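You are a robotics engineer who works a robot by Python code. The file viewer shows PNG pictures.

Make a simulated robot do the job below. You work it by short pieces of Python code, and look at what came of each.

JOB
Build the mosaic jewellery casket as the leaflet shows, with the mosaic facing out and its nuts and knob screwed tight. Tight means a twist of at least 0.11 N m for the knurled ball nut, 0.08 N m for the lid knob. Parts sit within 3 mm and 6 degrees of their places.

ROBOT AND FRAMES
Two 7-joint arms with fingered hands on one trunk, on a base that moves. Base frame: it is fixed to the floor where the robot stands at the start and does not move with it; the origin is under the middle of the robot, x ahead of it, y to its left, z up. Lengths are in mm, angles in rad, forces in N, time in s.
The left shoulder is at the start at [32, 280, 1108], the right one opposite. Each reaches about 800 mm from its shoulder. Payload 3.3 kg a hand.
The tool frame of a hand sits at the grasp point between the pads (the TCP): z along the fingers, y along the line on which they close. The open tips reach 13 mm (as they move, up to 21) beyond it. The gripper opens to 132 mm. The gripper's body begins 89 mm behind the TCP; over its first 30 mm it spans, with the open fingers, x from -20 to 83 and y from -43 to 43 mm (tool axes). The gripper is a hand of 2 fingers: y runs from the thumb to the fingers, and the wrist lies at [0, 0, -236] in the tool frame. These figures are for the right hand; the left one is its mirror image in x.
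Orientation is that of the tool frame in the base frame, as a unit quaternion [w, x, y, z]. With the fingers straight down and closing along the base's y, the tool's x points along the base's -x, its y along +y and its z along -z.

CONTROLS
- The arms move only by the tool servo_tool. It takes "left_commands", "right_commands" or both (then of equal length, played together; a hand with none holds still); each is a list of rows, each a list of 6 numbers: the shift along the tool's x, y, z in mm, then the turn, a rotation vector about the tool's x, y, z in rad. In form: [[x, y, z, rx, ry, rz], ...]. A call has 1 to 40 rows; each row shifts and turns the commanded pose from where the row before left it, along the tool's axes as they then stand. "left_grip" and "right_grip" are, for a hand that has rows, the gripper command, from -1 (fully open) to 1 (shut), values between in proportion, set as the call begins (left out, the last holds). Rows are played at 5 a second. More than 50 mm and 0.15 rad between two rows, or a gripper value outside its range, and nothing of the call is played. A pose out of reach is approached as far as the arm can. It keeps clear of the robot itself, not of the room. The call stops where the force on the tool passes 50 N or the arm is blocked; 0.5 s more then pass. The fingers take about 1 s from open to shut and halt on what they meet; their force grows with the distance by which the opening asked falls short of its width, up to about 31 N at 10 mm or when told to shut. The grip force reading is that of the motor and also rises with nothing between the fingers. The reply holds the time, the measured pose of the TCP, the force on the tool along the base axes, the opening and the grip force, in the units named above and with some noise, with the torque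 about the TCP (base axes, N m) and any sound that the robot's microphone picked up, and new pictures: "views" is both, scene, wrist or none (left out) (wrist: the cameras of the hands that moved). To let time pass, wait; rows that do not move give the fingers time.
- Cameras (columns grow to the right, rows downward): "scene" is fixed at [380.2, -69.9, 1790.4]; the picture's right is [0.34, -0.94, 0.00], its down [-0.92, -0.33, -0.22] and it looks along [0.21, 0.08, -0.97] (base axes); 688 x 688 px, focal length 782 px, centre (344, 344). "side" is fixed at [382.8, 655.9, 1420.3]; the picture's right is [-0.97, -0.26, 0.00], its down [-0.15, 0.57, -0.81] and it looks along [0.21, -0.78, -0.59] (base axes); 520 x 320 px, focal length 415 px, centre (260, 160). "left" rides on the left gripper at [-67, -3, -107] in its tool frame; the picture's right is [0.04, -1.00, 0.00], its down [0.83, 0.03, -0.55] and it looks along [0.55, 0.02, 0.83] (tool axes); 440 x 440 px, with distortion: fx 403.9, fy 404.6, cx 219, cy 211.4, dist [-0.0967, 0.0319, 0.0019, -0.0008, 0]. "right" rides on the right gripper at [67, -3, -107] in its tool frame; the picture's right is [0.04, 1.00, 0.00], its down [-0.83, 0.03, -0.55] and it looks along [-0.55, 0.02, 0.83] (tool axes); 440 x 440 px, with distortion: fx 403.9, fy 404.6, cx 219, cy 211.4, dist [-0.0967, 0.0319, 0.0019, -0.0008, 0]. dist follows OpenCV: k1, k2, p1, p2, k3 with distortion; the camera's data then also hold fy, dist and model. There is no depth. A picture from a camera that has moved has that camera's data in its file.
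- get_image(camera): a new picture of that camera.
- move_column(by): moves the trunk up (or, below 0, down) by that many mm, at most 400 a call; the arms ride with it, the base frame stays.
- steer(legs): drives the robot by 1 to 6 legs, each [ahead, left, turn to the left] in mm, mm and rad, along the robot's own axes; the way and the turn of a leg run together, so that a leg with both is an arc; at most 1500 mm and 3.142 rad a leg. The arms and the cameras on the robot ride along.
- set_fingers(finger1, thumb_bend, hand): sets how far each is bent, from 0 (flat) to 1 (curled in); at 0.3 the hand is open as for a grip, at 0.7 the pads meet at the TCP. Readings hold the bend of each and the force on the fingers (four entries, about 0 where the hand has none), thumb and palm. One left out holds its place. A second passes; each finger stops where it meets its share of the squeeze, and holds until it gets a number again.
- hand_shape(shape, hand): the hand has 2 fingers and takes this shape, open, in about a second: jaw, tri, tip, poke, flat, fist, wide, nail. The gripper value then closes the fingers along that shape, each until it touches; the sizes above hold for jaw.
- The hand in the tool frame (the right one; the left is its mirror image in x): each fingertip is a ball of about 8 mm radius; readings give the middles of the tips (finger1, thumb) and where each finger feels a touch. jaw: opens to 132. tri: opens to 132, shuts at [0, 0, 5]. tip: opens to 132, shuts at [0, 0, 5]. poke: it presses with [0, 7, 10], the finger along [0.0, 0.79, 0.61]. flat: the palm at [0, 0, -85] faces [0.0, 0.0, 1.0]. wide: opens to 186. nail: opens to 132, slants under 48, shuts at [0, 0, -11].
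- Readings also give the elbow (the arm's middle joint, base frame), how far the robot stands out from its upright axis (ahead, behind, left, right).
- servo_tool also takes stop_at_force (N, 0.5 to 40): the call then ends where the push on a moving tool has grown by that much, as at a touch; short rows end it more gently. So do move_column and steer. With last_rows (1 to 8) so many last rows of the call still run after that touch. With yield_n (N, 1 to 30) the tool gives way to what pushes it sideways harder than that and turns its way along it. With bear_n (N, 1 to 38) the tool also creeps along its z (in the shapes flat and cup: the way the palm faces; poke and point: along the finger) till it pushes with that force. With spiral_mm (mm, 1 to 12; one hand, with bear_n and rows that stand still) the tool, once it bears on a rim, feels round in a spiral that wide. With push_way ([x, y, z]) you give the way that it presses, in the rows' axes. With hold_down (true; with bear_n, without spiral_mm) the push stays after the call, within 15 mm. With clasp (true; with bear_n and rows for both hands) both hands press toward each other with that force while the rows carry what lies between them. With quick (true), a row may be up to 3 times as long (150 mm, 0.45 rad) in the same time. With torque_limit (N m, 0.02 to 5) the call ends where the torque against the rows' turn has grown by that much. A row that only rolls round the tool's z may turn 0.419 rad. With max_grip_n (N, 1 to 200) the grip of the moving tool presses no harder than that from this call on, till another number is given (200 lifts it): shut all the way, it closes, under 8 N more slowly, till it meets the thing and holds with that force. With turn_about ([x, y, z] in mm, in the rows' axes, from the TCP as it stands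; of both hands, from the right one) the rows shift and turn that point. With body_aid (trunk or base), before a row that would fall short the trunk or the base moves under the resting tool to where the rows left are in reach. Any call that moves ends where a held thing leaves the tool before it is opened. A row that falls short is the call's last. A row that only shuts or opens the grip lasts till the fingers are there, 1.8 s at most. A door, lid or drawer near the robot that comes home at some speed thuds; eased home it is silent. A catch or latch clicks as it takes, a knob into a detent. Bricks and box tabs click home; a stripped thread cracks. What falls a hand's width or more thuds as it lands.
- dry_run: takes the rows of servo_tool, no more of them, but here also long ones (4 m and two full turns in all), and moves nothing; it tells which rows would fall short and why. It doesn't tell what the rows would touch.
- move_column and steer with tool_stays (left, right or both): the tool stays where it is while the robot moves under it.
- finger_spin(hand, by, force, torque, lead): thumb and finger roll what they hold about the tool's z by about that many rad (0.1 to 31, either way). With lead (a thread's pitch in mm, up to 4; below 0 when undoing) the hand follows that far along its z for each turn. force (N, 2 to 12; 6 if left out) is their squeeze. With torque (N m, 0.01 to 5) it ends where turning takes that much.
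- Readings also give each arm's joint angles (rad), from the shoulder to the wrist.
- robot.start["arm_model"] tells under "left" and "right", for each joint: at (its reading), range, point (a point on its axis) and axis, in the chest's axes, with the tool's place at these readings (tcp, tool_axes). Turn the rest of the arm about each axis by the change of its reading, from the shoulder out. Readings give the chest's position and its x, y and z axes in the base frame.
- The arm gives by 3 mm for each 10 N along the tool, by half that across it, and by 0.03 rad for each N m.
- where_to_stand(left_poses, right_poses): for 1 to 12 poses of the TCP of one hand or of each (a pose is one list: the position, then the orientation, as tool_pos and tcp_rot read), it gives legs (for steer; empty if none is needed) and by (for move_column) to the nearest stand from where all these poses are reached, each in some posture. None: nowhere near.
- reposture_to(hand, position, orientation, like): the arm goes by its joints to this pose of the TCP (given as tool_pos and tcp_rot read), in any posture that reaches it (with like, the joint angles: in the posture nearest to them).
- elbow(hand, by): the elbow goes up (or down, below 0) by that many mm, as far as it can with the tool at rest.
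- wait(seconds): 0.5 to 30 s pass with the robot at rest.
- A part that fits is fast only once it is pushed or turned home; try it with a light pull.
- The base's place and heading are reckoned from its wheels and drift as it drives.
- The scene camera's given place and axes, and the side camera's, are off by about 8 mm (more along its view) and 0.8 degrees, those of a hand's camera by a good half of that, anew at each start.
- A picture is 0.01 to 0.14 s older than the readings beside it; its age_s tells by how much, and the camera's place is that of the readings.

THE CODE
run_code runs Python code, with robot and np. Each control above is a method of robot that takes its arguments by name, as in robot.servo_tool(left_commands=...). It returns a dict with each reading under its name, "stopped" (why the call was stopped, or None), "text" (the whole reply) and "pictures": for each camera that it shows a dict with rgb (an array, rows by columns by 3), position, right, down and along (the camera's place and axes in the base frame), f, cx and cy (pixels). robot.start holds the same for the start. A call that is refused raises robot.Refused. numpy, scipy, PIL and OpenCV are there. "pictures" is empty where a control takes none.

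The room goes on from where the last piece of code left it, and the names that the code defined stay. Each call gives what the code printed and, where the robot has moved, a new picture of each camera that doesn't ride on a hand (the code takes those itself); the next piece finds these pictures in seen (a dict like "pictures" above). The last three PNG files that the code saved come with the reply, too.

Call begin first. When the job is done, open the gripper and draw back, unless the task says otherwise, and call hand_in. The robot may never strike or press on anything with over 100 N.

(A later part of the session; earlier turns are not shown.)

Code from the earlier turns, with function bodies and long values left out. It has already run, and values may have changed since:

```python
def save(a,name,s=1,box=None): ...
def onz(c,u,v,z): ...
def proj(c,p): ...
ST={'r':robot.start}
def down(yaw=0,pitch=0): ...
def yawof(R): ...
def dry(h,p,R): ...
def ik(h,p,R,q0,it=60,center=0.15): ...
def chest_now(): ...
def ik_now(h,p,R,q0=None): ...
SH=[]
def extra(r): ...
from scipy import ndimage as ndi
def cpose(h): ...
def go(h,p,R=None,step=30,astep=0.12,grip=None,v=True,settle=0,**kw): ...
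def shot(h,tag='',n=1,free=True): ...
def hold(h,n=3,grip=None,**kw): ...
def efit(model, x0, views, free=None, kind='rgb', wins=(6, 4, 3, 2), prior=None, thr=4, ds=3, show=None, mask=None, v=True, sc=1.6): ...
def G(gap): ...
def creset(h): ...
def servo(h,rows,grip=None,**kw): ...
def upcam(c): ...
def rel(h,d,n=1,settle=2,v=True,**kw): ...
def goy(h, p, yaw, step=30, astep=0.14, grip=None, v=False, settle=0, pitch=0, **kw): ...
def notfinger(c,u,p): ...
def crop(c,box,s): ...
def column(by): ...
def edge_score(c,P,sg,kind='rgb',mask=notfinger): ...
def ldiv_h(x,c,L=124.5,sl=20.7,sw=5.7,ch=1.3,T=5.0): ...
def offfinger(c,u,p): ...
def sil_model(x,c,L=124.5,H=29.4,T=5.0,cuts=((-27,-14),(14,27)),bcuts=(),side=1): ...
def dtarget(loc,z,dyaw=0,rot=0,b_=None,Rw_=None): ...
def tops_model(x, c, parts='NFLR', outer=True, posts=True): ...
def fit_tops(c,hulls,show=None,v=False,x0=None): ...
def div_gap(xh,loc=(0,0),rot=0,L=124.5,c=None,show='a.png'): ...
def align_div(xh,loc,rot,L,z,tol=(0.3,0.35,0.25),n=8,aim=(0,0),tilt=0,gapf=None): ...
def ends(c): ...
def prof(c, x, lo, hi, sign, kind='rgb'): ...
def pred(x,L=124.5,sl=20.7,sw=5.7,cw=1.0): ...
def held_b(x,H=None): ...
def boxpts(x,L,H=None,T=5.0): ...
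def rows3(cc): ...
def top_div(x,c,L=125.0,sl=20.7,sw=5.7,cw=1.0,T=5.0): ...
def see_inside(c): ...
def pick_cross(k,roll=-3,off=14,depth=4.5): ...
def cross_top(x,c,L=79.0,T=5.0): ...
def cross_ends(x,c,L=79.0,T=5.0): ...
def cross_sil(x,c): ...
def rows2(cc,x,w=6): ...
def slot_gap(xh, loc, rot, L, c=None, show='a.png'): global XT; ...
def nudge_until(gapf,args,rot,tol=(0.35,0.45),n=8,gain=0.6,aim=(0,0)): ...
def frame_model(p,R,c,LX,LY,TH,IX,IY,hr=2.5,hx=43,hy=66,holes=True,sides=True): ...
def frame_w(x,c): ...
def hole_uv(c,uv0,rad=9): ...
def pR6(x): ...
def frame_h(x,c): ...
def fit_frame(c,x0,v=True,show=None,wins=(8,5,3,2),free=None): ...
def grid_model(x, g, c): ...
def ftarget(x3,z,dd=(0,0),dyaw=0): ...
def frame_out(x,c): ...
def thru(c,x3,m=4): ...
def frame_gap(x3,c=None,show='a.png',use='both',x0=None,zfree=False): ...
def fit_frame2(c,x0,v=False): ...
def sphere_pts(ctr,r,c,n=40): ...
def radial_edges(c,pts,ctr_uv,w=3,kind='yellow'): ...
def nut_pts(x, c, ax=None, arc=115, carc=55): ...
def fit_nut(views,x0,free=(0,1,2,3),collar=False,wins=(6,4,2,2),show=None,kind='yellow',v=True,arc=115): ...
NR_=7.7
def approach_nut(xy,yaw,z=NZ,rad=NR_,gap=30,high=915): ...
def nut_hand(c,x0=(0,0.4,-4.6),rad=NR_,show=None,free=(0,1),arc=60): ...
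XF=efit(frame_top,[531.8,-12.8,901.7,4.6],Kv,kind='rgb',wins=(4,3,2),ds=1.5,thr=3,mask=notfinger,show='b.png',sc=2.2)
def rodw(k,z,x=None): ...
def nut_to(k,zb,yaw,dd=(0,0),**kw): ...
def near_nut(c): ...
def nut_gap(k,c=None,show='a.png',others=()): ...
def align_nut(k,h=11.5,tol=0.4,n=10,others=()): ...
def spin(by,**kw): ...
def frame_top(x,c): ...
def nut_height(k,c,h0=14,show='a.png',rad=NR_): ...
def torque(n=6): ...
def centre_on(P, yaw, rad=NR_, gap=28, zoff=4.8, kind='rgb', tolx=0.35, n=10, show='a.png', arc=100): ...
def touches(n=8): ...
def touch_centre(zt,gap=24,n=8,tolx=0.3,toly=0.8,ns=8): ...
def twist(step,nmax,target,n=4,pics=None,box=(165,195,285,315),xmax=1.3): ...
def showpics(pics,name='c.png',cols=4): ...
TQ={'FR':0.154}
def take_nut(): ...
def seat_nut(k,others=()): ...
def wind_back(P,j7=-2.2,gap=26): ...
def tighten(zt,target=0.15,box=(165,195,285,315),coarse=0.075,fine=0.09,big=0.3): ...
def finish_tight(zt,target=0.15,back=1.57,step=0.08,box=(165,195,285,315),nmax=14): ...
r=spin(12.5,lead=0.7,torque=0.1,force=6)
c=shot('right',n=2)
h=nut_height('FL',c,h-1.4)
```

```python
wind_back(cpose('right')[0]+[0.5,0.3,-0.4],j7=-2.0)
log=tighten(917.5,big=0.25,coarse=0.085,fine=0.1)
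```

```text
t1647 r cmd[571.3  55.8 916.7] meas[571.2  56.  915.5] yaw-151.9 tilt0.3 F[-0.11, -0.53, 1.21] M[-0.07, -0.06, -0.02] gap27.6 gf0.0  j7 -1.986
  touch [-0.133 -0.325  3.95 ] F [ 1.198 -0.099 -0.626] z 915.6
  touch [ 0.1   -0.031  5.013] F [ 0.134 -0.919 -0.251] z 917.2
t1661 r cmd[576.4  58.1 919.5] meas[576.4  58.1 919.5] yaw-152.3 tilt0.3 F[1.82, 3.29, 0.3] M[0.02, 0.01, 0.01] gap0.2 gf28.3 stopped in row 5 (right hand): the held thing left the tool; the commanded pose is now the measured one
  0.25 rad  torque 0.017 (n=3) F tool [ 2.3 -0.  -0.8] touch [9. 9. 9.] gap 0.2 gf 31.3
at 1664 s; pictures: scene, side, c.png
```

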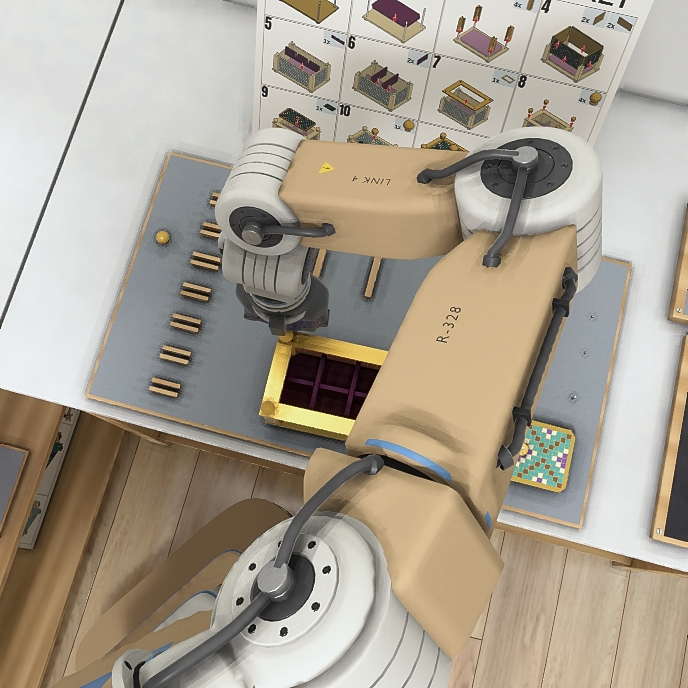

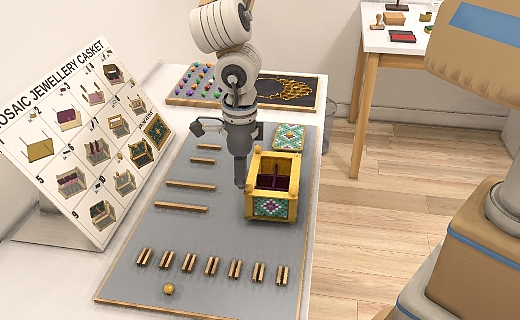

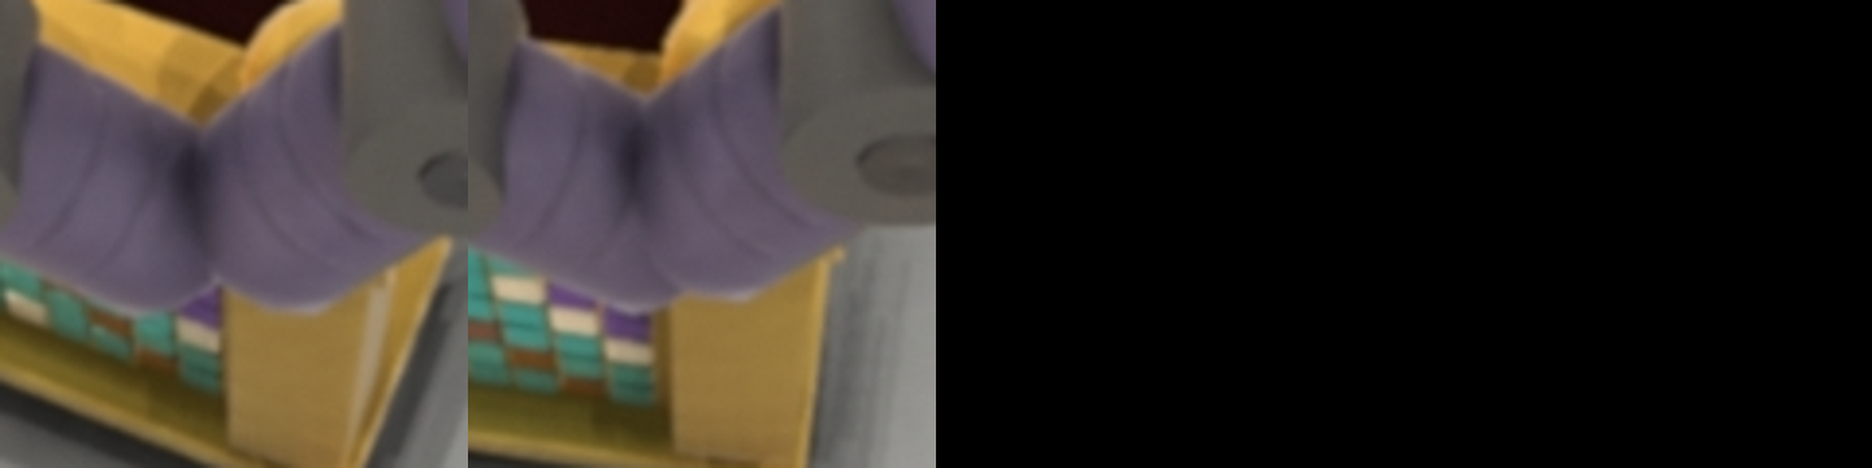

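```python
creset('right')
r=rel('right',[3,1.5,1],2,v=False)
r=hold('right',2,max_grip_n=6)
r=rel('right',[0,0,38],4)
r=goy('right',[520,0,975],5,grip=G(110),settle=2)
c=shot('right',n=2)
best=max((edge_score(c,*frame_top(XF+[dx,dy,0,dw],c),kind='yellow'),dx,dy,dw) for dx in np.arange(-16,4,1.5) for dy in np.arange(-9,6,1.5) for dw in np.arange(-3,8,1.0));print(best)
XF2=efit(frame_top,XF+[best[1],best[2],0,best[3]],[c],kind='rgb',free=[0,1,3],wins=(6,4,3,2),ds=1.5,thr=3,mask=notfinger,show='c.png',sc=2.2)
```

```text
t1666 r cmd[577.   59.7 918.9] meas[576.7  60.4 919. ] yaw-166.8 tilt0.3 F[-0.17, 0.2, 0.0] M[-0.01, 0.03, 0.02] gap0.2 gf7.9 
t1667 r cmd[577.1  59.6 957.2] meas[577.2  59.3 957.9] yaw-166.8 tilt0.3 F[-0.53, -0.26, -0.1] M[-0.03, 0.04, -0.02] gap0.2 gf6.5 
(np.float32(4.258226), np.float64(-7.0), np.float64(1.5), np.float64(4.0))
fit [525.961 -10.288 901.661   6.649] n [977] med res 0.20
at 1673 s; pictures: scene, side, c.png
```

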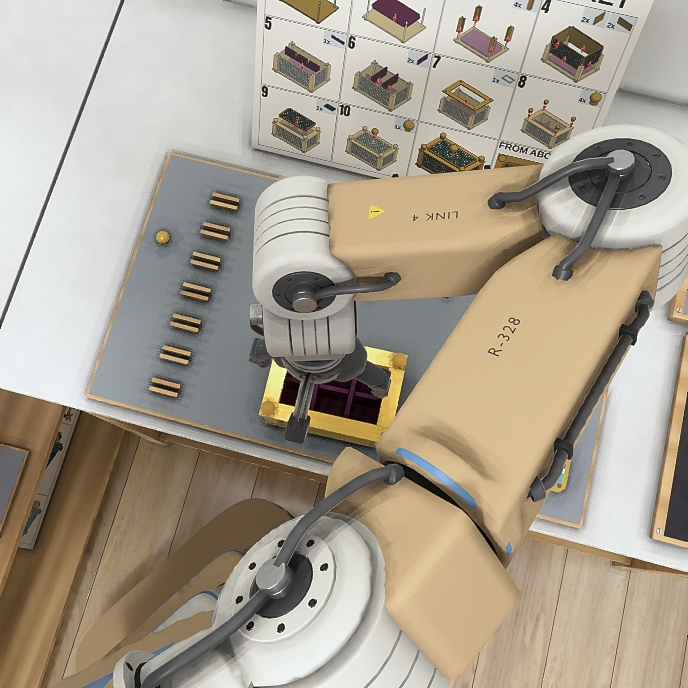

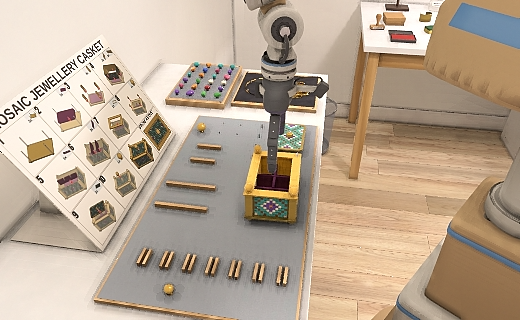

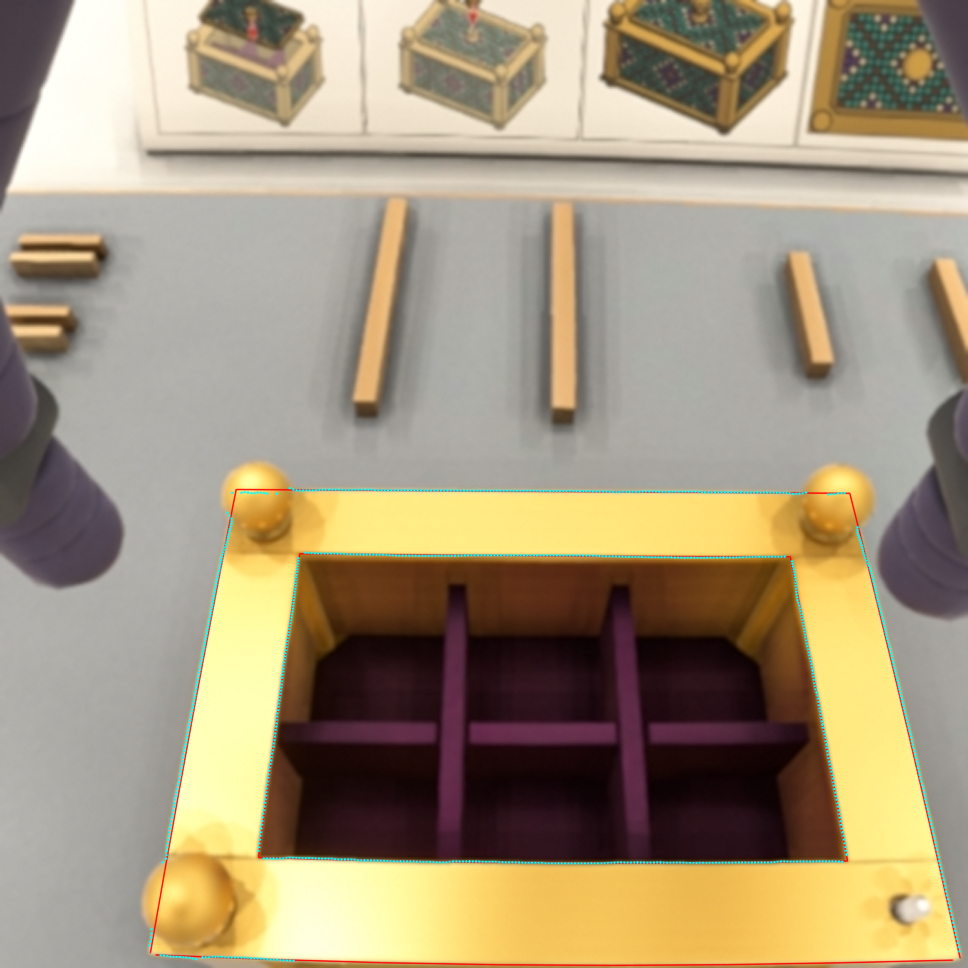

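```python
XF[[0,1,3]]=XF2[[0,1,3]]
def ramp(levels=(7,10,14,18,22,26,200)):
    for g in levels:
        r=servo('right',[[0]*6]*2,grip=1,max_grip_n=g)
        T,F=touches(3)
        bad=T is None or abs(T[0])>0.9 or abs(F[0])>4
        if bad or g==levels[-1]: print('  grip',g,'touch',T,'F',F,'gap',ST['r']['right_finger_gap'])
        if bad:
            servo('right',[[0]*6]*3,grip=G(24),max_grip_n=4);creset('right');return False
    return True
def grip_hard(zt,levels=(7,10,14,18,22,26,200)):
    for k in range(3):
        if touch_centre(zt,n=10) and ramp(levels):return True
        servo('right',[[0]*6]*2,grip=G(24));servo('right',[[0,0,0,0,0,0.13],[0]*6,[0]*6])
    return False
def tighten(zt,target=0.15,box=(165,195,285,315),coarse=0.085,fine=0.1,big=0.25,levels=(7,10,14,18,22,26,200)):
    if not grip_hard(zt,levels): print('no grip');return None
    pics=[crop(shot('right'),box,3)]
    room=lambda:2.78-ST['r']['right_joint angles'][6]
    log=twist(big,int(room()/big),coarse,n=3,pics=pics,box=box)
    if coarse<log[-1][1]<target and room()>fine:
        log+=twist(fine,min(16,int(room()/fine)),target,pics=pics,box=box)
    k=np.unique(np.linspace(0,len(pics)-1,min(len(pics),8)).round().astype(int));showpics([pics[i] for i in k]);return log
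x,c=centre_on(rodw('FL',XF[2]+11),185,tolx=0.6,n=3)
print(ST['r']['right_joint angles'])
log=tighten(917.5)
```

```text
ball in tool [ 0.958  0.57  -5.402] world [559.535  59.344]
ball in tool [ 1.13   1.622 -5.705] world [558.955  58.089]
ball in tool [-0.41   0.01  -4.657] world [560.373  58.974]
[1.028, 1.194, -1.56, 1.939, -1.162, -0.358, -1.497]
  touch [ 0.05  -0.081  4.969] F [ 0.148 -0.978  0.088] z 917.5
  grip 200 touch [0.117 0.167 4.067] F [ 0.223 -1.787 -0.067] gap 11.3
  0.25 rad  torque 0.057 (n=3) F tool [-3.   0.7 -0.6] touch [-0.2  0.1  4.2] gap 11.3 gf 31.1 
  0.50 rad  torque 0.030 (n=3) F tool [-4.2 -0.4  0. ] touch [ 1.6 -0.   4.1] gap 11.1 gf 30.8
at 1704 s; pictures: scene, side, a.png, c.png
```

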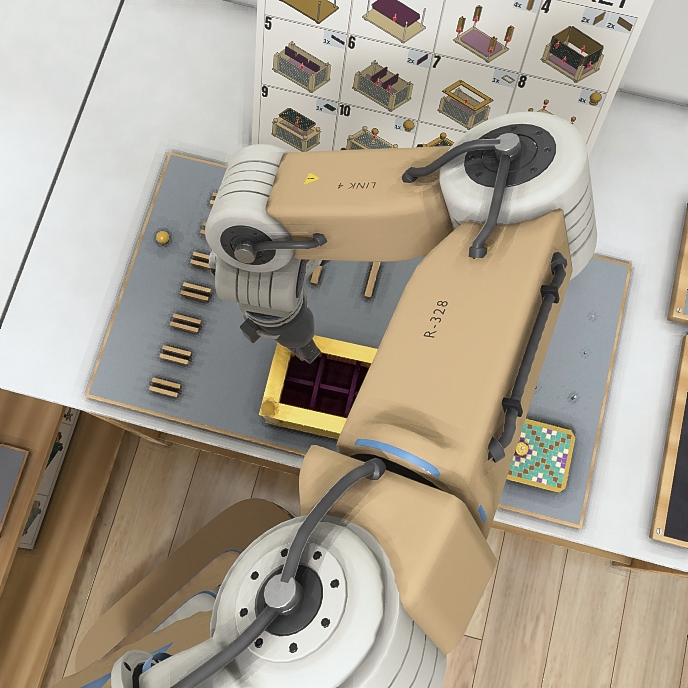

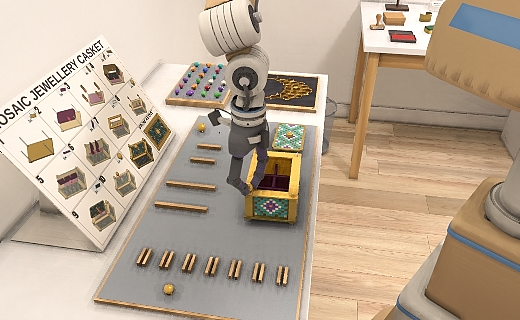

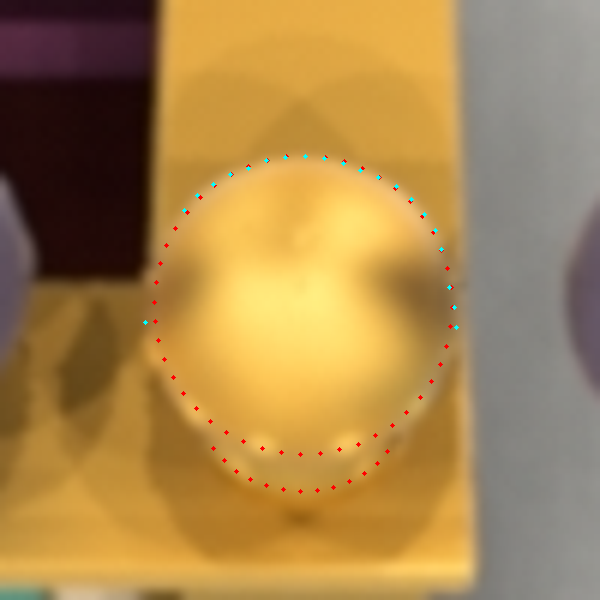

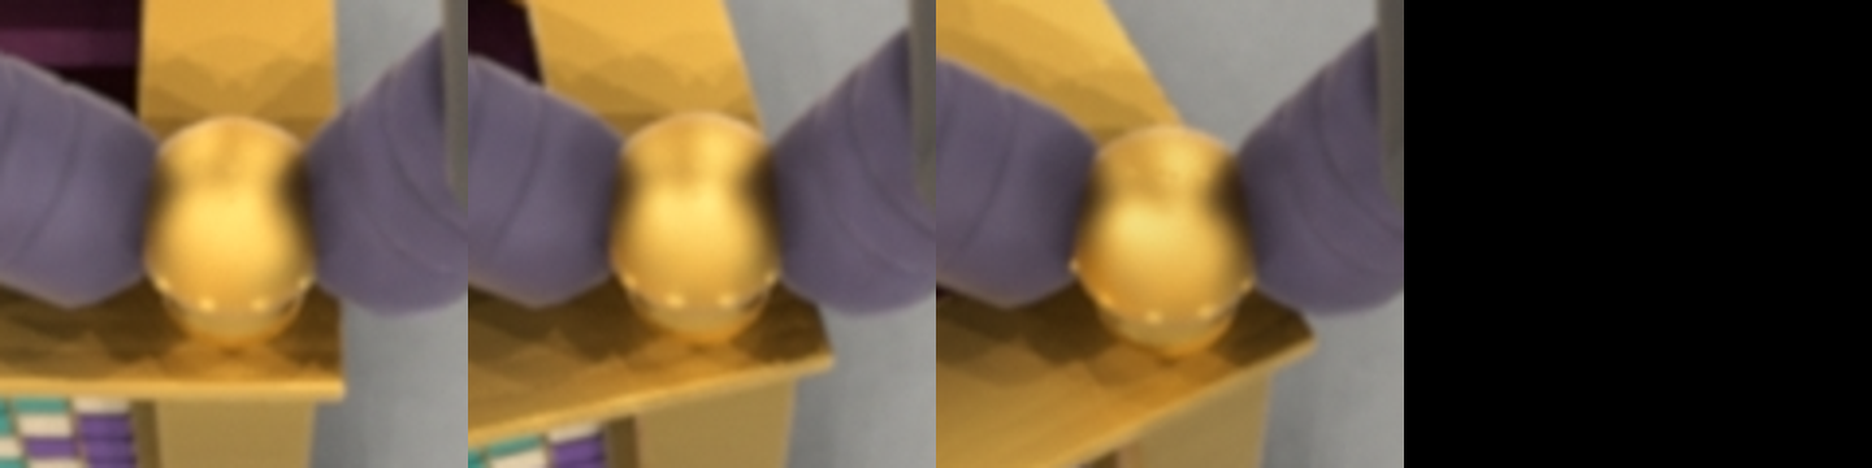

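```python
servo('right',[[0]*6]*2,grip=1,max_grip_n=10);r=hold('right',4,grip=G(26),max_grip_n=4);creset('right')
def bead_x(c,z=-4.8,y=0.4,r=8.0,span=3.5,ang=48):
    u=upcam(c);g=c['rgb'].astype(np.float32);g=g[...,1]*0.5+g[...,2]
    th=ndi.gaussian_filter(g,0.8)-ndi.gaussian_filter(g,2.2);a=np.radians(np.linspace(-ang,ang,49));xs=np.arange(-span,span+0.01,0.1);s=[]
    for x in xs:
        uv=proj(u,np.c_[x-r*np.cos(a),y+r*np.sin(a),a*0+z]);v=ndi.map_coordinates(th,[uv[:,1],uv[:,0]],order=1)
        best=max(np.mean(v[k::15]) for k in range(15))-np.mean(v);s.append(best)
    k=int(np.argmax(s));return round(float(xs[k]),1),round(float(s[k]),1)
for cc in SH[-125:]:
    if abs(cc['tcp'][2]-917.5)<2.5 and cc['i']%2==0: print(cc['i'],np.round(cc['tcp'],1),round(yawof(cc['Rt'])),bead_x(cc))
```

```text
t1706 r cmd[559.6  59.  916.8] meas[557.9  60.2 916.8] yaw156.6 tilt0.2 F[-1.01, -0.1, 0.21] M[-0.03, 0.01, -0.02] gap26.6 gf0.0 
362 [579.8 -75.2 918. ] 95 (0.5, 12.9)
364 [580.7 -75.6 916.9] 92 (0.8, 13.6)
366 [580.7 -75.7 917.4] 85 (1.4, 14.3)
368 [580.6 -75.2 917.5] 78 (1.5, 12.2)
370 [580.2 -75.6 916.9] 71 (1.5, 9.7)
372 [580.4 -75.8 916.9] 63 (1.0, 10.7)
374 [579.7 -76.1 917.3] 55 (1.2, 12.0)
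390 [483.3  50.6 919.5] 2 (1.8, 9.3)
392 [485.3  51.  917.4] -117 (2.7, 10.7)
394 [484.5  49.2 917.8] -117 (0.8, 6.8)
396 [484.1  50.2 918. ] -151 (0.9, 6.4)
398 [484.2  50.  917.4] 175 (0.8, 7.2)
400 [483.9  49.3 917.7] 140 (0.8, 6.4)
402 [484.9  49.  917.6] 106 (0.9, 8.1)
404 [484.9  49.4 917.4] 71 (0.9, 6.6)
406 [484.8  49.3 916.9] 37 (1.2, 7.4)
408 [484.7  49.4 917. ] 3 (1.1, 6.0)
410 [484.9  49.4 917.8] -8 (1.0, 8.0)
412 [483.8  50.3 917.8] -18 (0.6, 7.4)
414 [484.1  50.  917.2] -28 (0.8, 6.2)
416 [484.   49.9 917.5] -39 (-0.7, 7.9)
418 [484.8  50.7 916.9] 51 (1.1, 11.7)
420 [484.7  50.9 915.8] 42 (1.0, 12.5)
422 [483.9  50.1 916.3] 33 (1.5, 13.5)
424 [484.3  49.9 916.3] 24 (2.0, 15.2)
426 [483.9  50.5 916.3] 15 (1.5, 12.0)
444 [569.5  55.8 918.8] 2 (2.5, 8.9)
446 [572.2  55.8 917.3] 2 (-0.2, 12.1)
448 [572.2  55.  919.6] 2 (-0.6, 8.3)
450 [571.6  57.  919.2] -120 (1.8, 11.1)
452 [570.2  56.8 917. ] -120 (0.3, 9.1)
454 [571.1  57.9 917.6] -120 (2.9, 7.7)
456 [569.7  55.4 916.4] -120 (1.4, 8.5)
458 [569.8  55.4 917. ] -120 (0.4, 8.9)
460 [570.5  55.4 917.4] -154 (0.8, 8.9)
462 [570.5  55.8 917.7] 172 (1.1, 10.1)
464 [570.8  56.2 917.9] 137 (0.6, 8.6)
466 [570.8  55.7 917.2] 103 (1.1, 8.3)
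468 [571.   55.9 917.8] 69 (1.1, 9.4)
470 [570.9  55.4 917.4] 34 (1.1, 7.7)
472 [570.8  55.6 916.8] 0 (0.8, 10.8)
474 [570.4  55.8 917.7] -35 (0.8, 8.0)
476 [571.8  56.  917.2] -152 (2.5, 13.1)
478 [574.5  57.6 918. ] -167 (-2.6, 9.2)
480 [560.4  60.  918.1] -175 (0.8, 6.2)
482 [560.   58.9 917.3] -175 (-0.6, 13.6)
484 [559.   59.  916.9] -175 (-0.5, 13.7)
486 [558.4  59.7 916.9] 157 (-1.4, 12.4)
at 1706 s; pictures: scene, side
```

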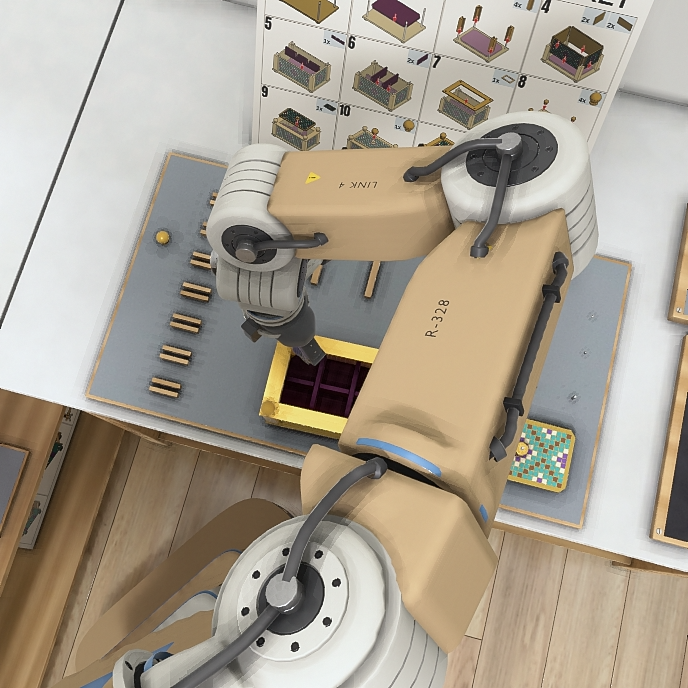

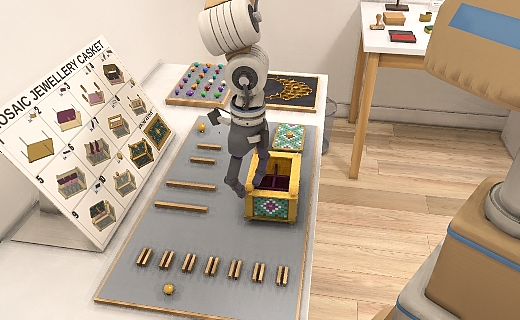

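```python
BX=1.0
def ball_now(c,zb=-4.8,rad=NR_):
    bx,s=bead_x(c)
    n=fit_nut([upcam(c)],[bx-0.7,0.4,zb,rad,5.8,10],free=(0,1),kind='rgb',arc=110,v=False,wins=(7,4,2,2))
    bx,s=bead_x(c,y=n[1]);return bx,s,n[0],n[1]
def bead_centre(zt,n=12,gap=24):
    servo('right',[[0]*6]*2,grip=G(gap))
    for i in range(n+1):
        c=shot('right',n=2);bx,s,nx,ny=ball_now(c);dz=c['tcp'][2]-zt
        ex=bx-BX+0.55*dz*0.5      # part of the picture shift comes from height
        print('  bead %.1f (%.0f) fit %.1f y %.1f dz %.1f'%(bx,s,nx,ny,dz))
        if s<4 or abs(bx-nx-0.7)>1.3: ex=nx+0.7-BX
        elif abs(bx-BX)<0.36 and abs(ny-0.4)<0.9 and abs(dz)<0.75:return True
        if i==n:return False
        g=0.6 if max(abs(ex),abs(ny-0.4),abs(dz))<2 else 0.85
        d=np.array([-ex,ny-0.4,dz])*g
        if np.linalg.norm(d)<0.5:d[2]+=0.4*(-1)**i
        servo('right',[[*d,0,0,0],[0]*6,[0]*6])
def ramp(levels=(7,10,14,18,22,26,200)):
    servo('right',[[0]*6]*6,grip=1,max_grip_n=4)
    for g in levels:
        r=servo('right',[[0]*6]*3,grip=1,max_grip_n=g);F=cpose('right')[1].T@r['right_mean force'];bx,s=bead_x(shot('right'))
        bad=abs(bx-BX)>0.85 or abs(F[0])>4
        if bad or g==levels[-1]: print('  grip',g,'bead',bx,'F',F,'gap',ST['r']['right_finger_gap'])
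        if bad:
            servo('right',[[0]*6]*3,grip=G(24),max_grip_n=4);creset('right');return False
    return True
def grip_hard(zt,levels=(7,10,14,18,22,26,200)):
    for k in range(4):
        if bead_centre(zt) and ramp(levels):return True
        servo('right',[[0]*6]*2,grip=G(24));servo('right',[[0,0,0,0,0,0.13],[0]*6,[0]*6])
    return False
def twist(step,nmax,target,n=4,pics=None,box=(165,195,285,315),xmax=1.15):
    ang=0;log=[]
    for i in range(nmax):
        k=max(1,int(np.ceil(abs(step)/0.05)))
        r=servo('right',[[0,0,0,0,0,step/k]]*k+[[0]*6]);ang+=step;st=r['stopped'];Ms=[];Fs=[]
        c=shot('right');bx,s=bead_x(c)
        if abs(bx-BX)>xmax: c=shot('right',n=2);bx,s=bead_x(c,span=3.0)
        for j in range(3*n if abs(bx-BX)<=xmax else 1):
            r=servo('right',[[0]*6]);Ms.append(r['right_moment'][2]);Fs.append(r['right_force'])
            if j==n-1 and np.mean(Ms)<target-0.025:break
        tq=np.mean(Ms);F=cpose('right')[1].T@np.mean(Fs,0)
        bad=np.linalg.norm(F)>8 or st or abs(bx-BX)>xmax
        log.append((ang,tq if not bad else -1))
        print('  %.2f rad  torque %.3f (n=%d) F tool %s bead %.1f (%.0f) gap %.1f'%(ang,tq,len(Ms),np.round(F,1),bx,s,r['right_finger_gap']),extra(r).get('sound',''))
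        if pics is not None: pics.append(crop(c,box,3))
        if bad:
            servo('right',[[0]*6]*3,grip=G(24),max_grip_n=4);creset('right');print('  let go');break
        if tq>target:break
    return log
log=tighten(917.5)
```

```text
bead 0.1 (15) fit 0.6 y 0.4 dz 0.3
  bead 0.8 (14) fit 1.5 y 0.6 dz -0.8
  bead -0.7 (14) fit -0.4 y 0.1 dz 0.6
  bead 1.1 (15) fit 1.7 y -0.1 dz -0.3
  bead -0.7 (14) fit -0.3 y 0.3 dz -0.1
  bead 0.7 (15) fit 1.3 y 1.3 dz -0.3
  bead 0.7 (13) fit 1.4 y 0.7 dz -0.7
  bead -0.6 (14) fit -0.0 y 0.3 dz -0.3
  bead 0.6 (15) fit 1.1 y 1.4 dz 0.7
  bead 0.7 (15) fit 1.1 y 0.2 dz 0.2
  grip 200 bead 1.0 F [ 0.473 -2.864 -0.26 ] gap 12.8
  0.25 rad  torque 0.071 (n=9) F tool [ 0.1 -2.5 -1.1] bead 1.8 (14) gap 12.7 
  0.50 rad  torque 0.087 (n=9) F tool [ 0.2 -2.6 -0.8] bead 1.3 (12) gap 12.7 
  0.10 rad  torque 0.077 (n=4) F tool [-0.7 -2.5 -1.1] bead 1.7 (14) gap 12.7 
  0.20 rad  torque 0.107 (n=4) F tool [-0.1 -2.5 -2.1] bead 1.8 (12) gap 12.7 
  0.30 rad  torque 0.118 (n=4) F tool [-0.7 -2.6 -0.1] bead 1.6 (11) gap 12.7 
  0.40 rad  torque 0.098 (n=4) F tool [-0.8 -2.9  0.1] bead 1.4 (11) gap 12.7 
  0.50 rad  torque 0.119 (n=12) F tool [-0.9 -2.5 -0.1] bead 1.8 (9) gap 12.7 
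  0.60 rad  torque 0.123 (n=12) F tool [-1.  -2.5 -1.6] bead 1.7 (10) gap 12.7 
  0.70 rad  torque 0.130 (n=12) F tool [-1.2 -2.7 -1.5] bead 1.6 (10) gap 12.7 
  0.80 rad  torque 0.145 (n=12) F tool [-1.2 -1.6  0.1] bead 1.6 (9) gap 12.7 
  0.90 rad  torque 0.154 (n=12) F tool [ 0.7  1.3 -0. ] bead 1.8 (9) gap 12.8
at 1758 s; pictures: scene, side, c.png
```

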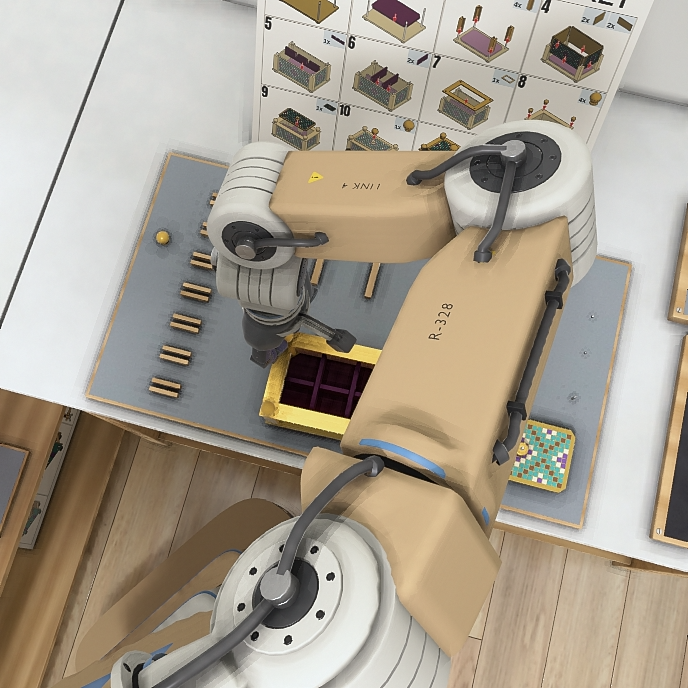

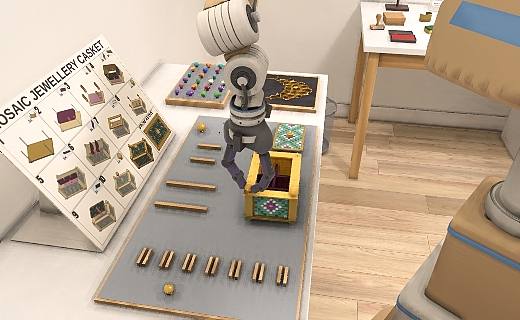

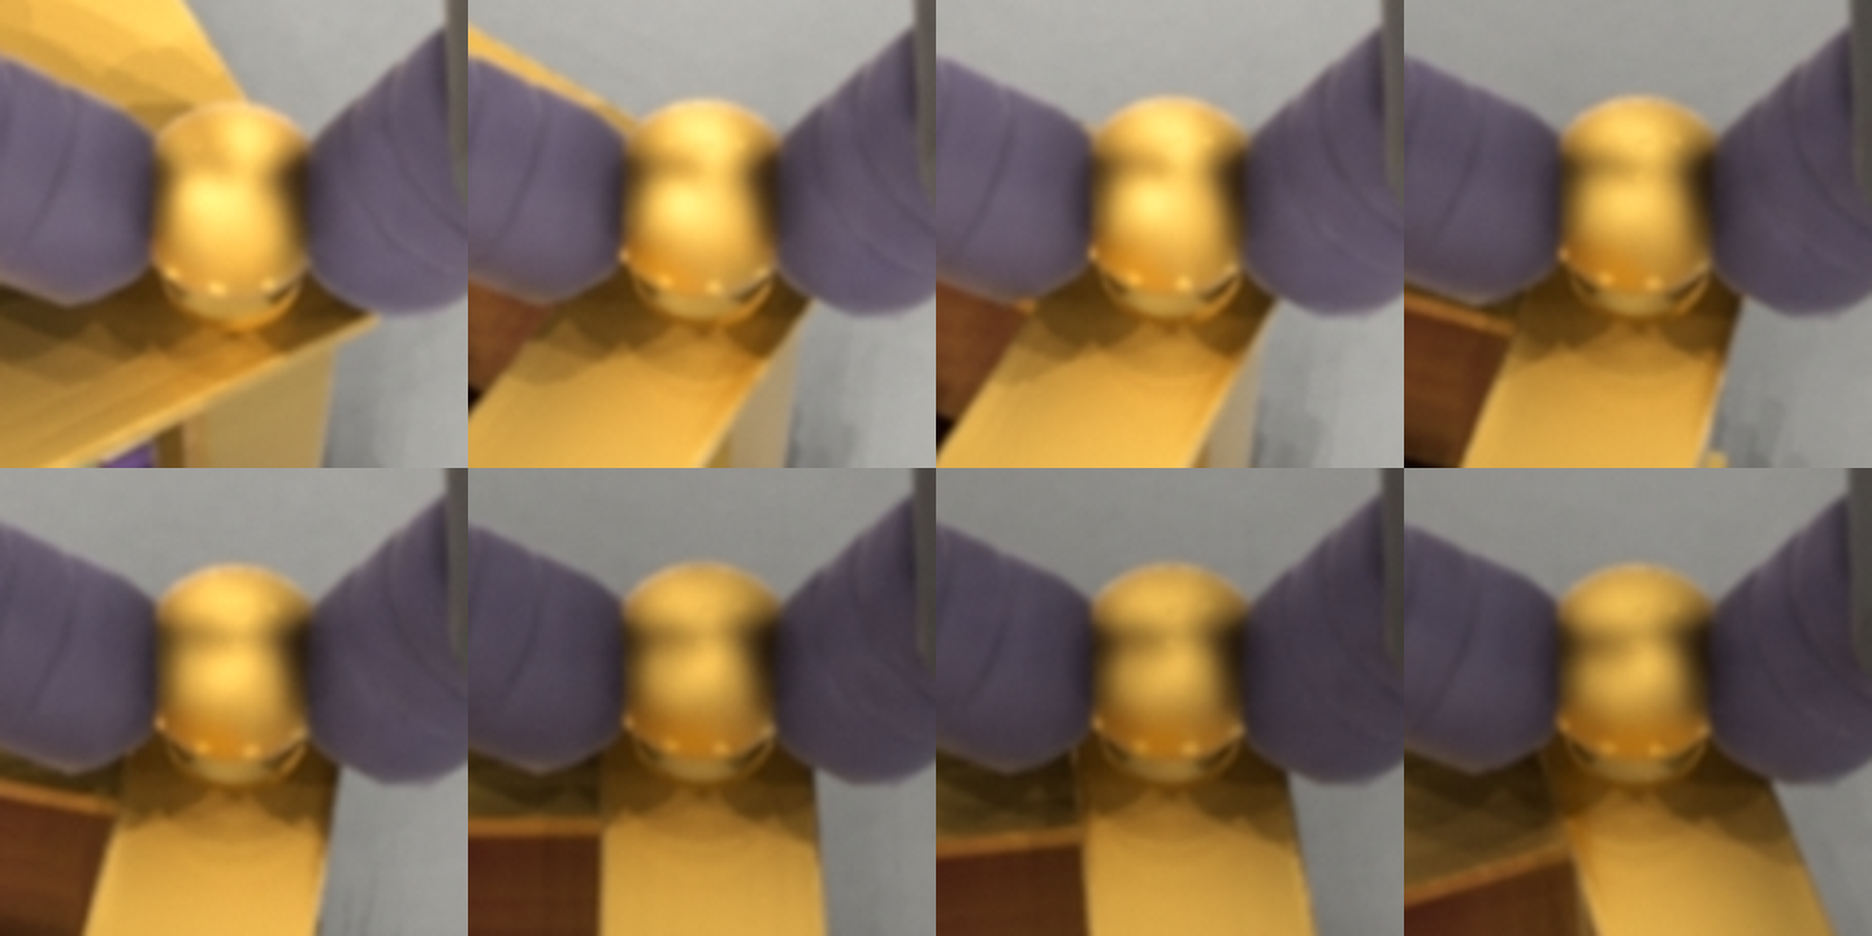

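```python
TQ['FL']=0.154
r=hold('right',5,grip=G(30),max_grip_n=6);creset('right')
r=rel('right',[0,0,45],4)
cp_,C_=chest_now();q0=ST['r']['right_joint angles']
for dz in(0,-30,-50,-70,-100):
    out=[]
    for p_ in([642,272,847.5],[642,272,900],[642,272,950],[600,150,960]):
        for yaw in(185,):
            q,e,mg,el=ik('right',C_.T@(np.array(p_,float)-cp_-[0,0,dz]),C_.T@down(yaw),q0);out.append((round(e),round(mg,2),round(q[3],2),round(q[6],2)))
    print(dz,[tuple(map(float,o)) for o in out])
```

```text
t1760 r cmd[560.2  58.3 917.4] meas[559.3  57.9 917.3] yaw76.4 tilt0.1 F[-0.36, -0.21, 0.01] M[0.0, 0.01, -0.02] gap32.3 gf0.0 
t1761 r cmd[559.2  58.8 962.4] meas[558.3  59.2 963.5] yaw76.4 tilt0.1 F[-0.1, -0.41, 0.51] M[0.03, -0.01, 0.01] gap32.3 gf0.1 
0 [(76.0, 0.0, 0.23, -1.15), (0.0, 0.24, 0.41, -1.7), (0.0, 0.26, 0.54, -1.91), (0.0, 0.25, 1.62, -1.5)]
-30 [(0.0, 0.04, 0.36, -1.52), (0.0, 0.35, 0.47, -1.87), (0.0, 0.21, 0.68, -1.85), (0.0, 0.22, 1.69, -1.45)]
-50 [(0.0, 0.22, 0.41, -1.69), (0.0, 0.26, 0.54, -1.91), (0.0, 0.2, 0.76, -1.81), (0.0, 0.2, 1.72, -1.42)]
-70 [(0.0, 0.39, 0.44, -1.81), (0.0, 0.22, 0.64, -1.88), (0.0, 0.19, 0.83, -1.77), (0.0, 0.18, 1.76, -1.4)]
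-100 [(0.0, 0.27, 0.53, -1.9), (0.0, 0.2, 0.76, -1.81), (0.0, 0.17, 0.89, -1.73), (0.0, 0.15, 1.79, -1.37)]
at 1761 s; pictures: scene, side
```

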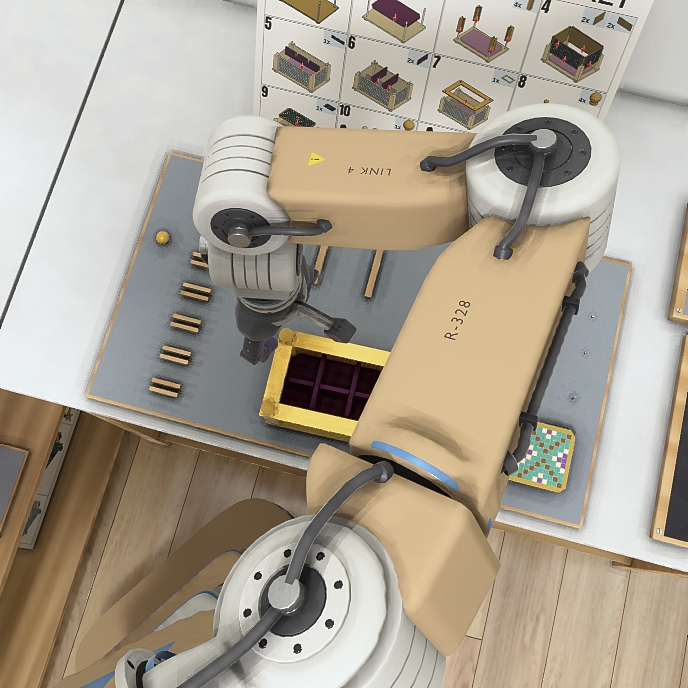

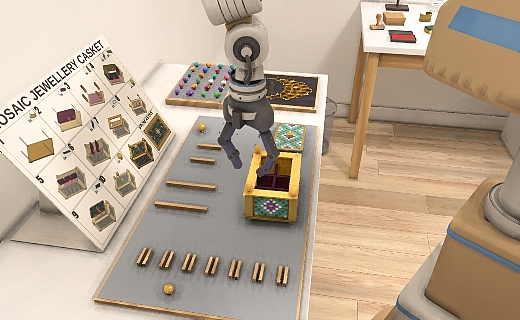

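```python
r=goy('right',[615,190,995],95,v=True)
column(-70)
print(cpose('right')[0],dry('right',[642,272,900],down(95))[:160])
x,t0,c0=approach_nut((642,272),95,z=842.4,high=905)
print(ST['r']['right_joint angles'],bead_x(c0))
save(c0['rgb'][::-1,::-1],'b.png',1.6)
```

```text
t1762 r cmd[614.4 189.8 994.9] meas[613.1 189.5 994.6] yaw94.9 tilt0.0 F[0.1, 0.5, -0.3] M[0.04, 0.0, 0.04] gap32.3 gf0.0 
column None [77.1, 29.8, 1303.9]
[615.766 189.431 925.192] every row is in reach
right fingertips at the last pose, as now bent (base frame): [[619.0, 269.0, 894.0], [666.0, 274.0, 895.0]]
nut [640.594 279.798 842.4     7.7     6.     11.   ] n [7] res 0.39
t1770 r cmd[640.7 279.9 847.5] meas[641.  280.2 847.6] yaw95.4 tilt0.2 F[-0.12, -0.01, -0.14] M[0.03, -0.03, -0.01] gap32.3 gf0.0 
nut in tool [-0.752  1.564 -5.167]
nut in tool [-0.719 -0.584 -4.406]
nut in tool [-1.05  -0.249 -3.914]
nut in tool [ 0.195  0.209 -5.281]
   tips [[0.0, 22.9, 5.8], [-0.4, -24.5, 3.5]] touch None ff [0.0, 0.0, 0.0, 0.1, 0.1, 0.1]
nut [641.199 265.066 842.4    18.682   6.     11.   ] n [6] res 0.11
[1.344, 0.265, -2.121, 0.391, -1.086, 0.445, -0.3] (-0.8, 9.7)
at 1772 s; pictures: scene, side, a.png, b.png
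```

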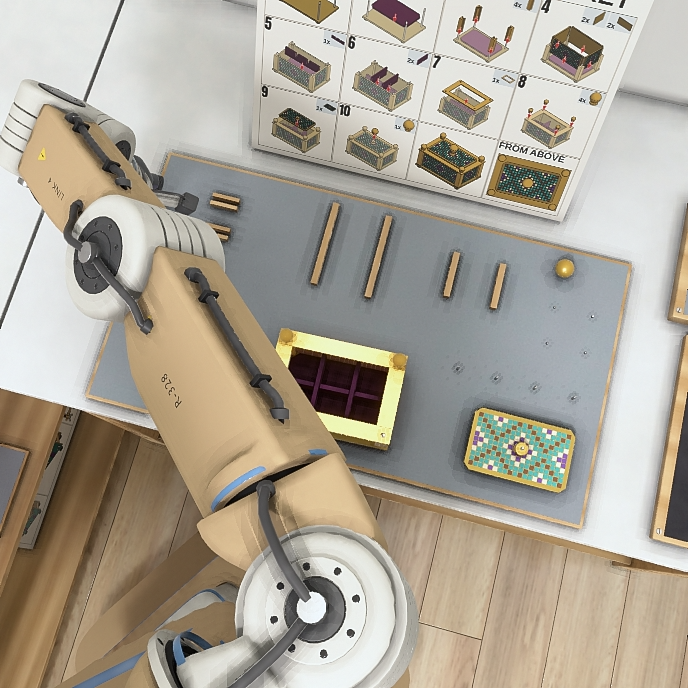

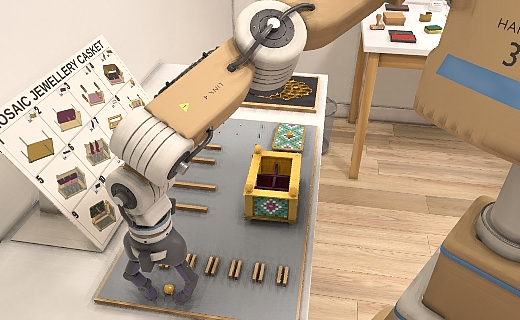

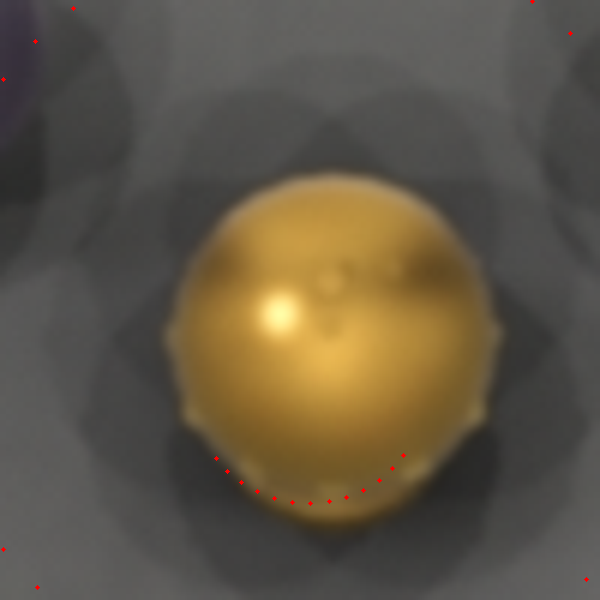

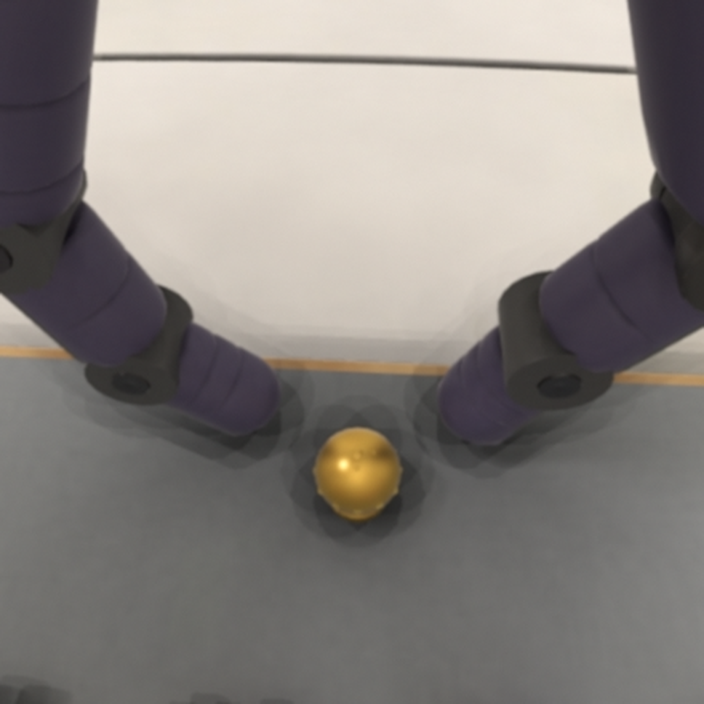

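```python
P=onz(c0,439.5-357/1.6,439.5-472/1.6,842.4);print(P)
x=fit_nut([c0],[*P[:2],842.4,NR_,6,11],free=(0,1),wins=(6,4,2,2))
x,t0,c0=approach_nut(x[:2],95,z=842.4,high=880)
print(ST['r']['right_joint angles'],bead_x(c0))
```

```text
[642.565 263.407 842.4  ]
nut [642.696 263.585 842.4     7.7     6.     11.   ] n [31] res 0.11
nut [643.505 263.671 842.4     7.7     6.     11.   ] n [31] res 0.07
t1777 r cmd[643.6 263.7 847.3] meas[644.  263.8 846.9] yaw94.9 tilt0.4 F[0.12, 0.2, 0.06] M[0.02, -0.01, 0.01] gap32.3 gf0.0 
nut in tool [-0.166  1.252 -4.673]
nut in tool [-0.541  0.48  -4.527]
nut in tool [ 0.245 -0.596 -6.27 ]
nut in tool [-1.096  0.687 -4.814]
nut in tool [ 0.232  0.833 -4.177]
nut in tool [-0.895 -0.488 -4.588]
   tips [[0.0, 22.9, 5.8], [-0.4, -24.5, 3.5]] touch None ff [0.0, 0.0, 0.1, 0.1, 0.0, 0.0]
nut [643.425 262.803 842.4     7.777   6.     11.   ] n [31] res 0.07
[1.339, 0.417, -1.866, 0.59, -1.155, 0.195, -0.346] (-0.6, 7.5)
at 1782 s; pictures: scene, side, a.png
```

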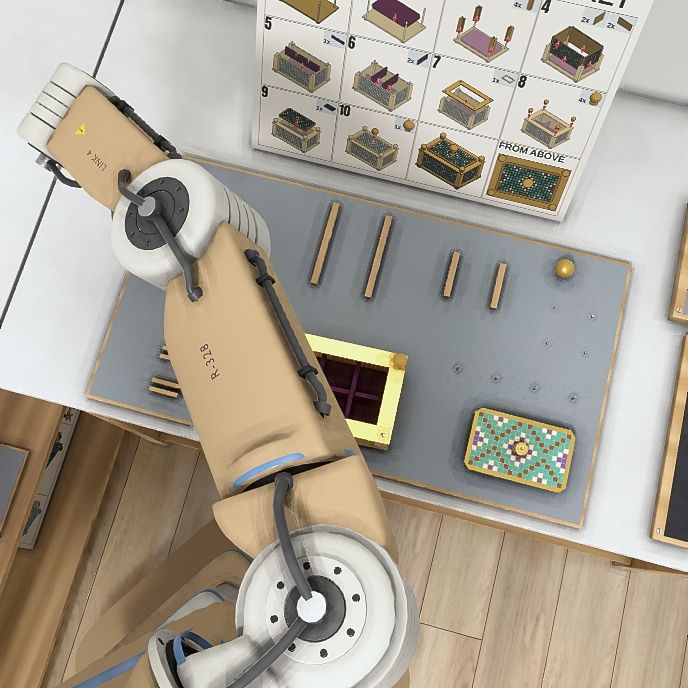

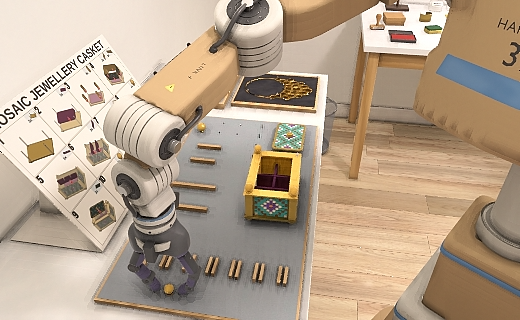

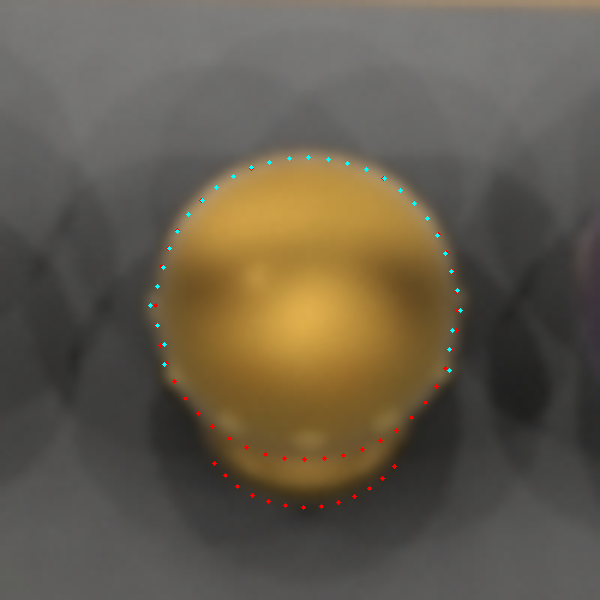

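```python
BX=0.7;print(bead_centre(847.3,gap=28));BX=1.0
c0=SH[-1]
xn,T=take_nut();print(bead_x(SH[-1]))
NB=np.array([xn[0],xn[1],-15.6])
r=go('right',[615,190,905],step=20)
column(90)
q0=ST['r']['right_joint angles']
for z in(957,921):print(ik_now('right',rodw('NR',z),down(185),q0)[:3])
print(dry('right',rodw('NR',958),down(185))[:200])
```

```text
bead 0.4 (7) fit 0.3 y -0.2 dz 0.6
True
t1786 r cmd[643.6 262.5 847.4] meas[641.9 262.7 848.1] yaw94.9 tilt0.5 F[0.15, 0.02, 0.07] M[-0.01, -0.02, -0.02] gap11.1 gf6.5 
t1788 r cmd[643.4 262.4 865.5] meas[642.1 261.9 866.6] yaw94.9 tilt0.5 F[-0.1, 0.0, -0.02] M[0.02, 0.03, 0.02] gap11.1 gf6.6 
nut [ 0.546  0.912 -4.8    7.7    5.8   10.   ] n [16] res 0.29
touch [-0.905 -0.055  4.98 ] F [-0.147 -0.154  0.24 ]
(1.1, 8.2)
t1793 r cmd[615.  189.9 905.1] meas[615.2 189.4 905.8] yaw94.9 tilt0.5 F[-0.5, 0.3, -0.3] M[0.01, -0.01, 0.02] gap11.0 gf6.2 
column None [76.5, 29.9, 1388.8]
(array([ 0.506,  1.605, -1.401,  2.41 , -0.856, -0.597, -1.586]), np.float64(3.5753787487377407e-13), np.float64(0.10332676180999156))
(array([ 0.404,  1.522, -1.413,  2.287, -0.718, -0.632, -1.7  ]), np.float64(1.1718571004216928e-13), np.float64(0.22674734527005702))
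every row is in reach
right fingertips at the last pose, as now bent (base frame): [[492.0, -96.0, 955.0], [490.0, -68.0, 955.0]]
at 1794 s; pictures: scene, side, b.png
```

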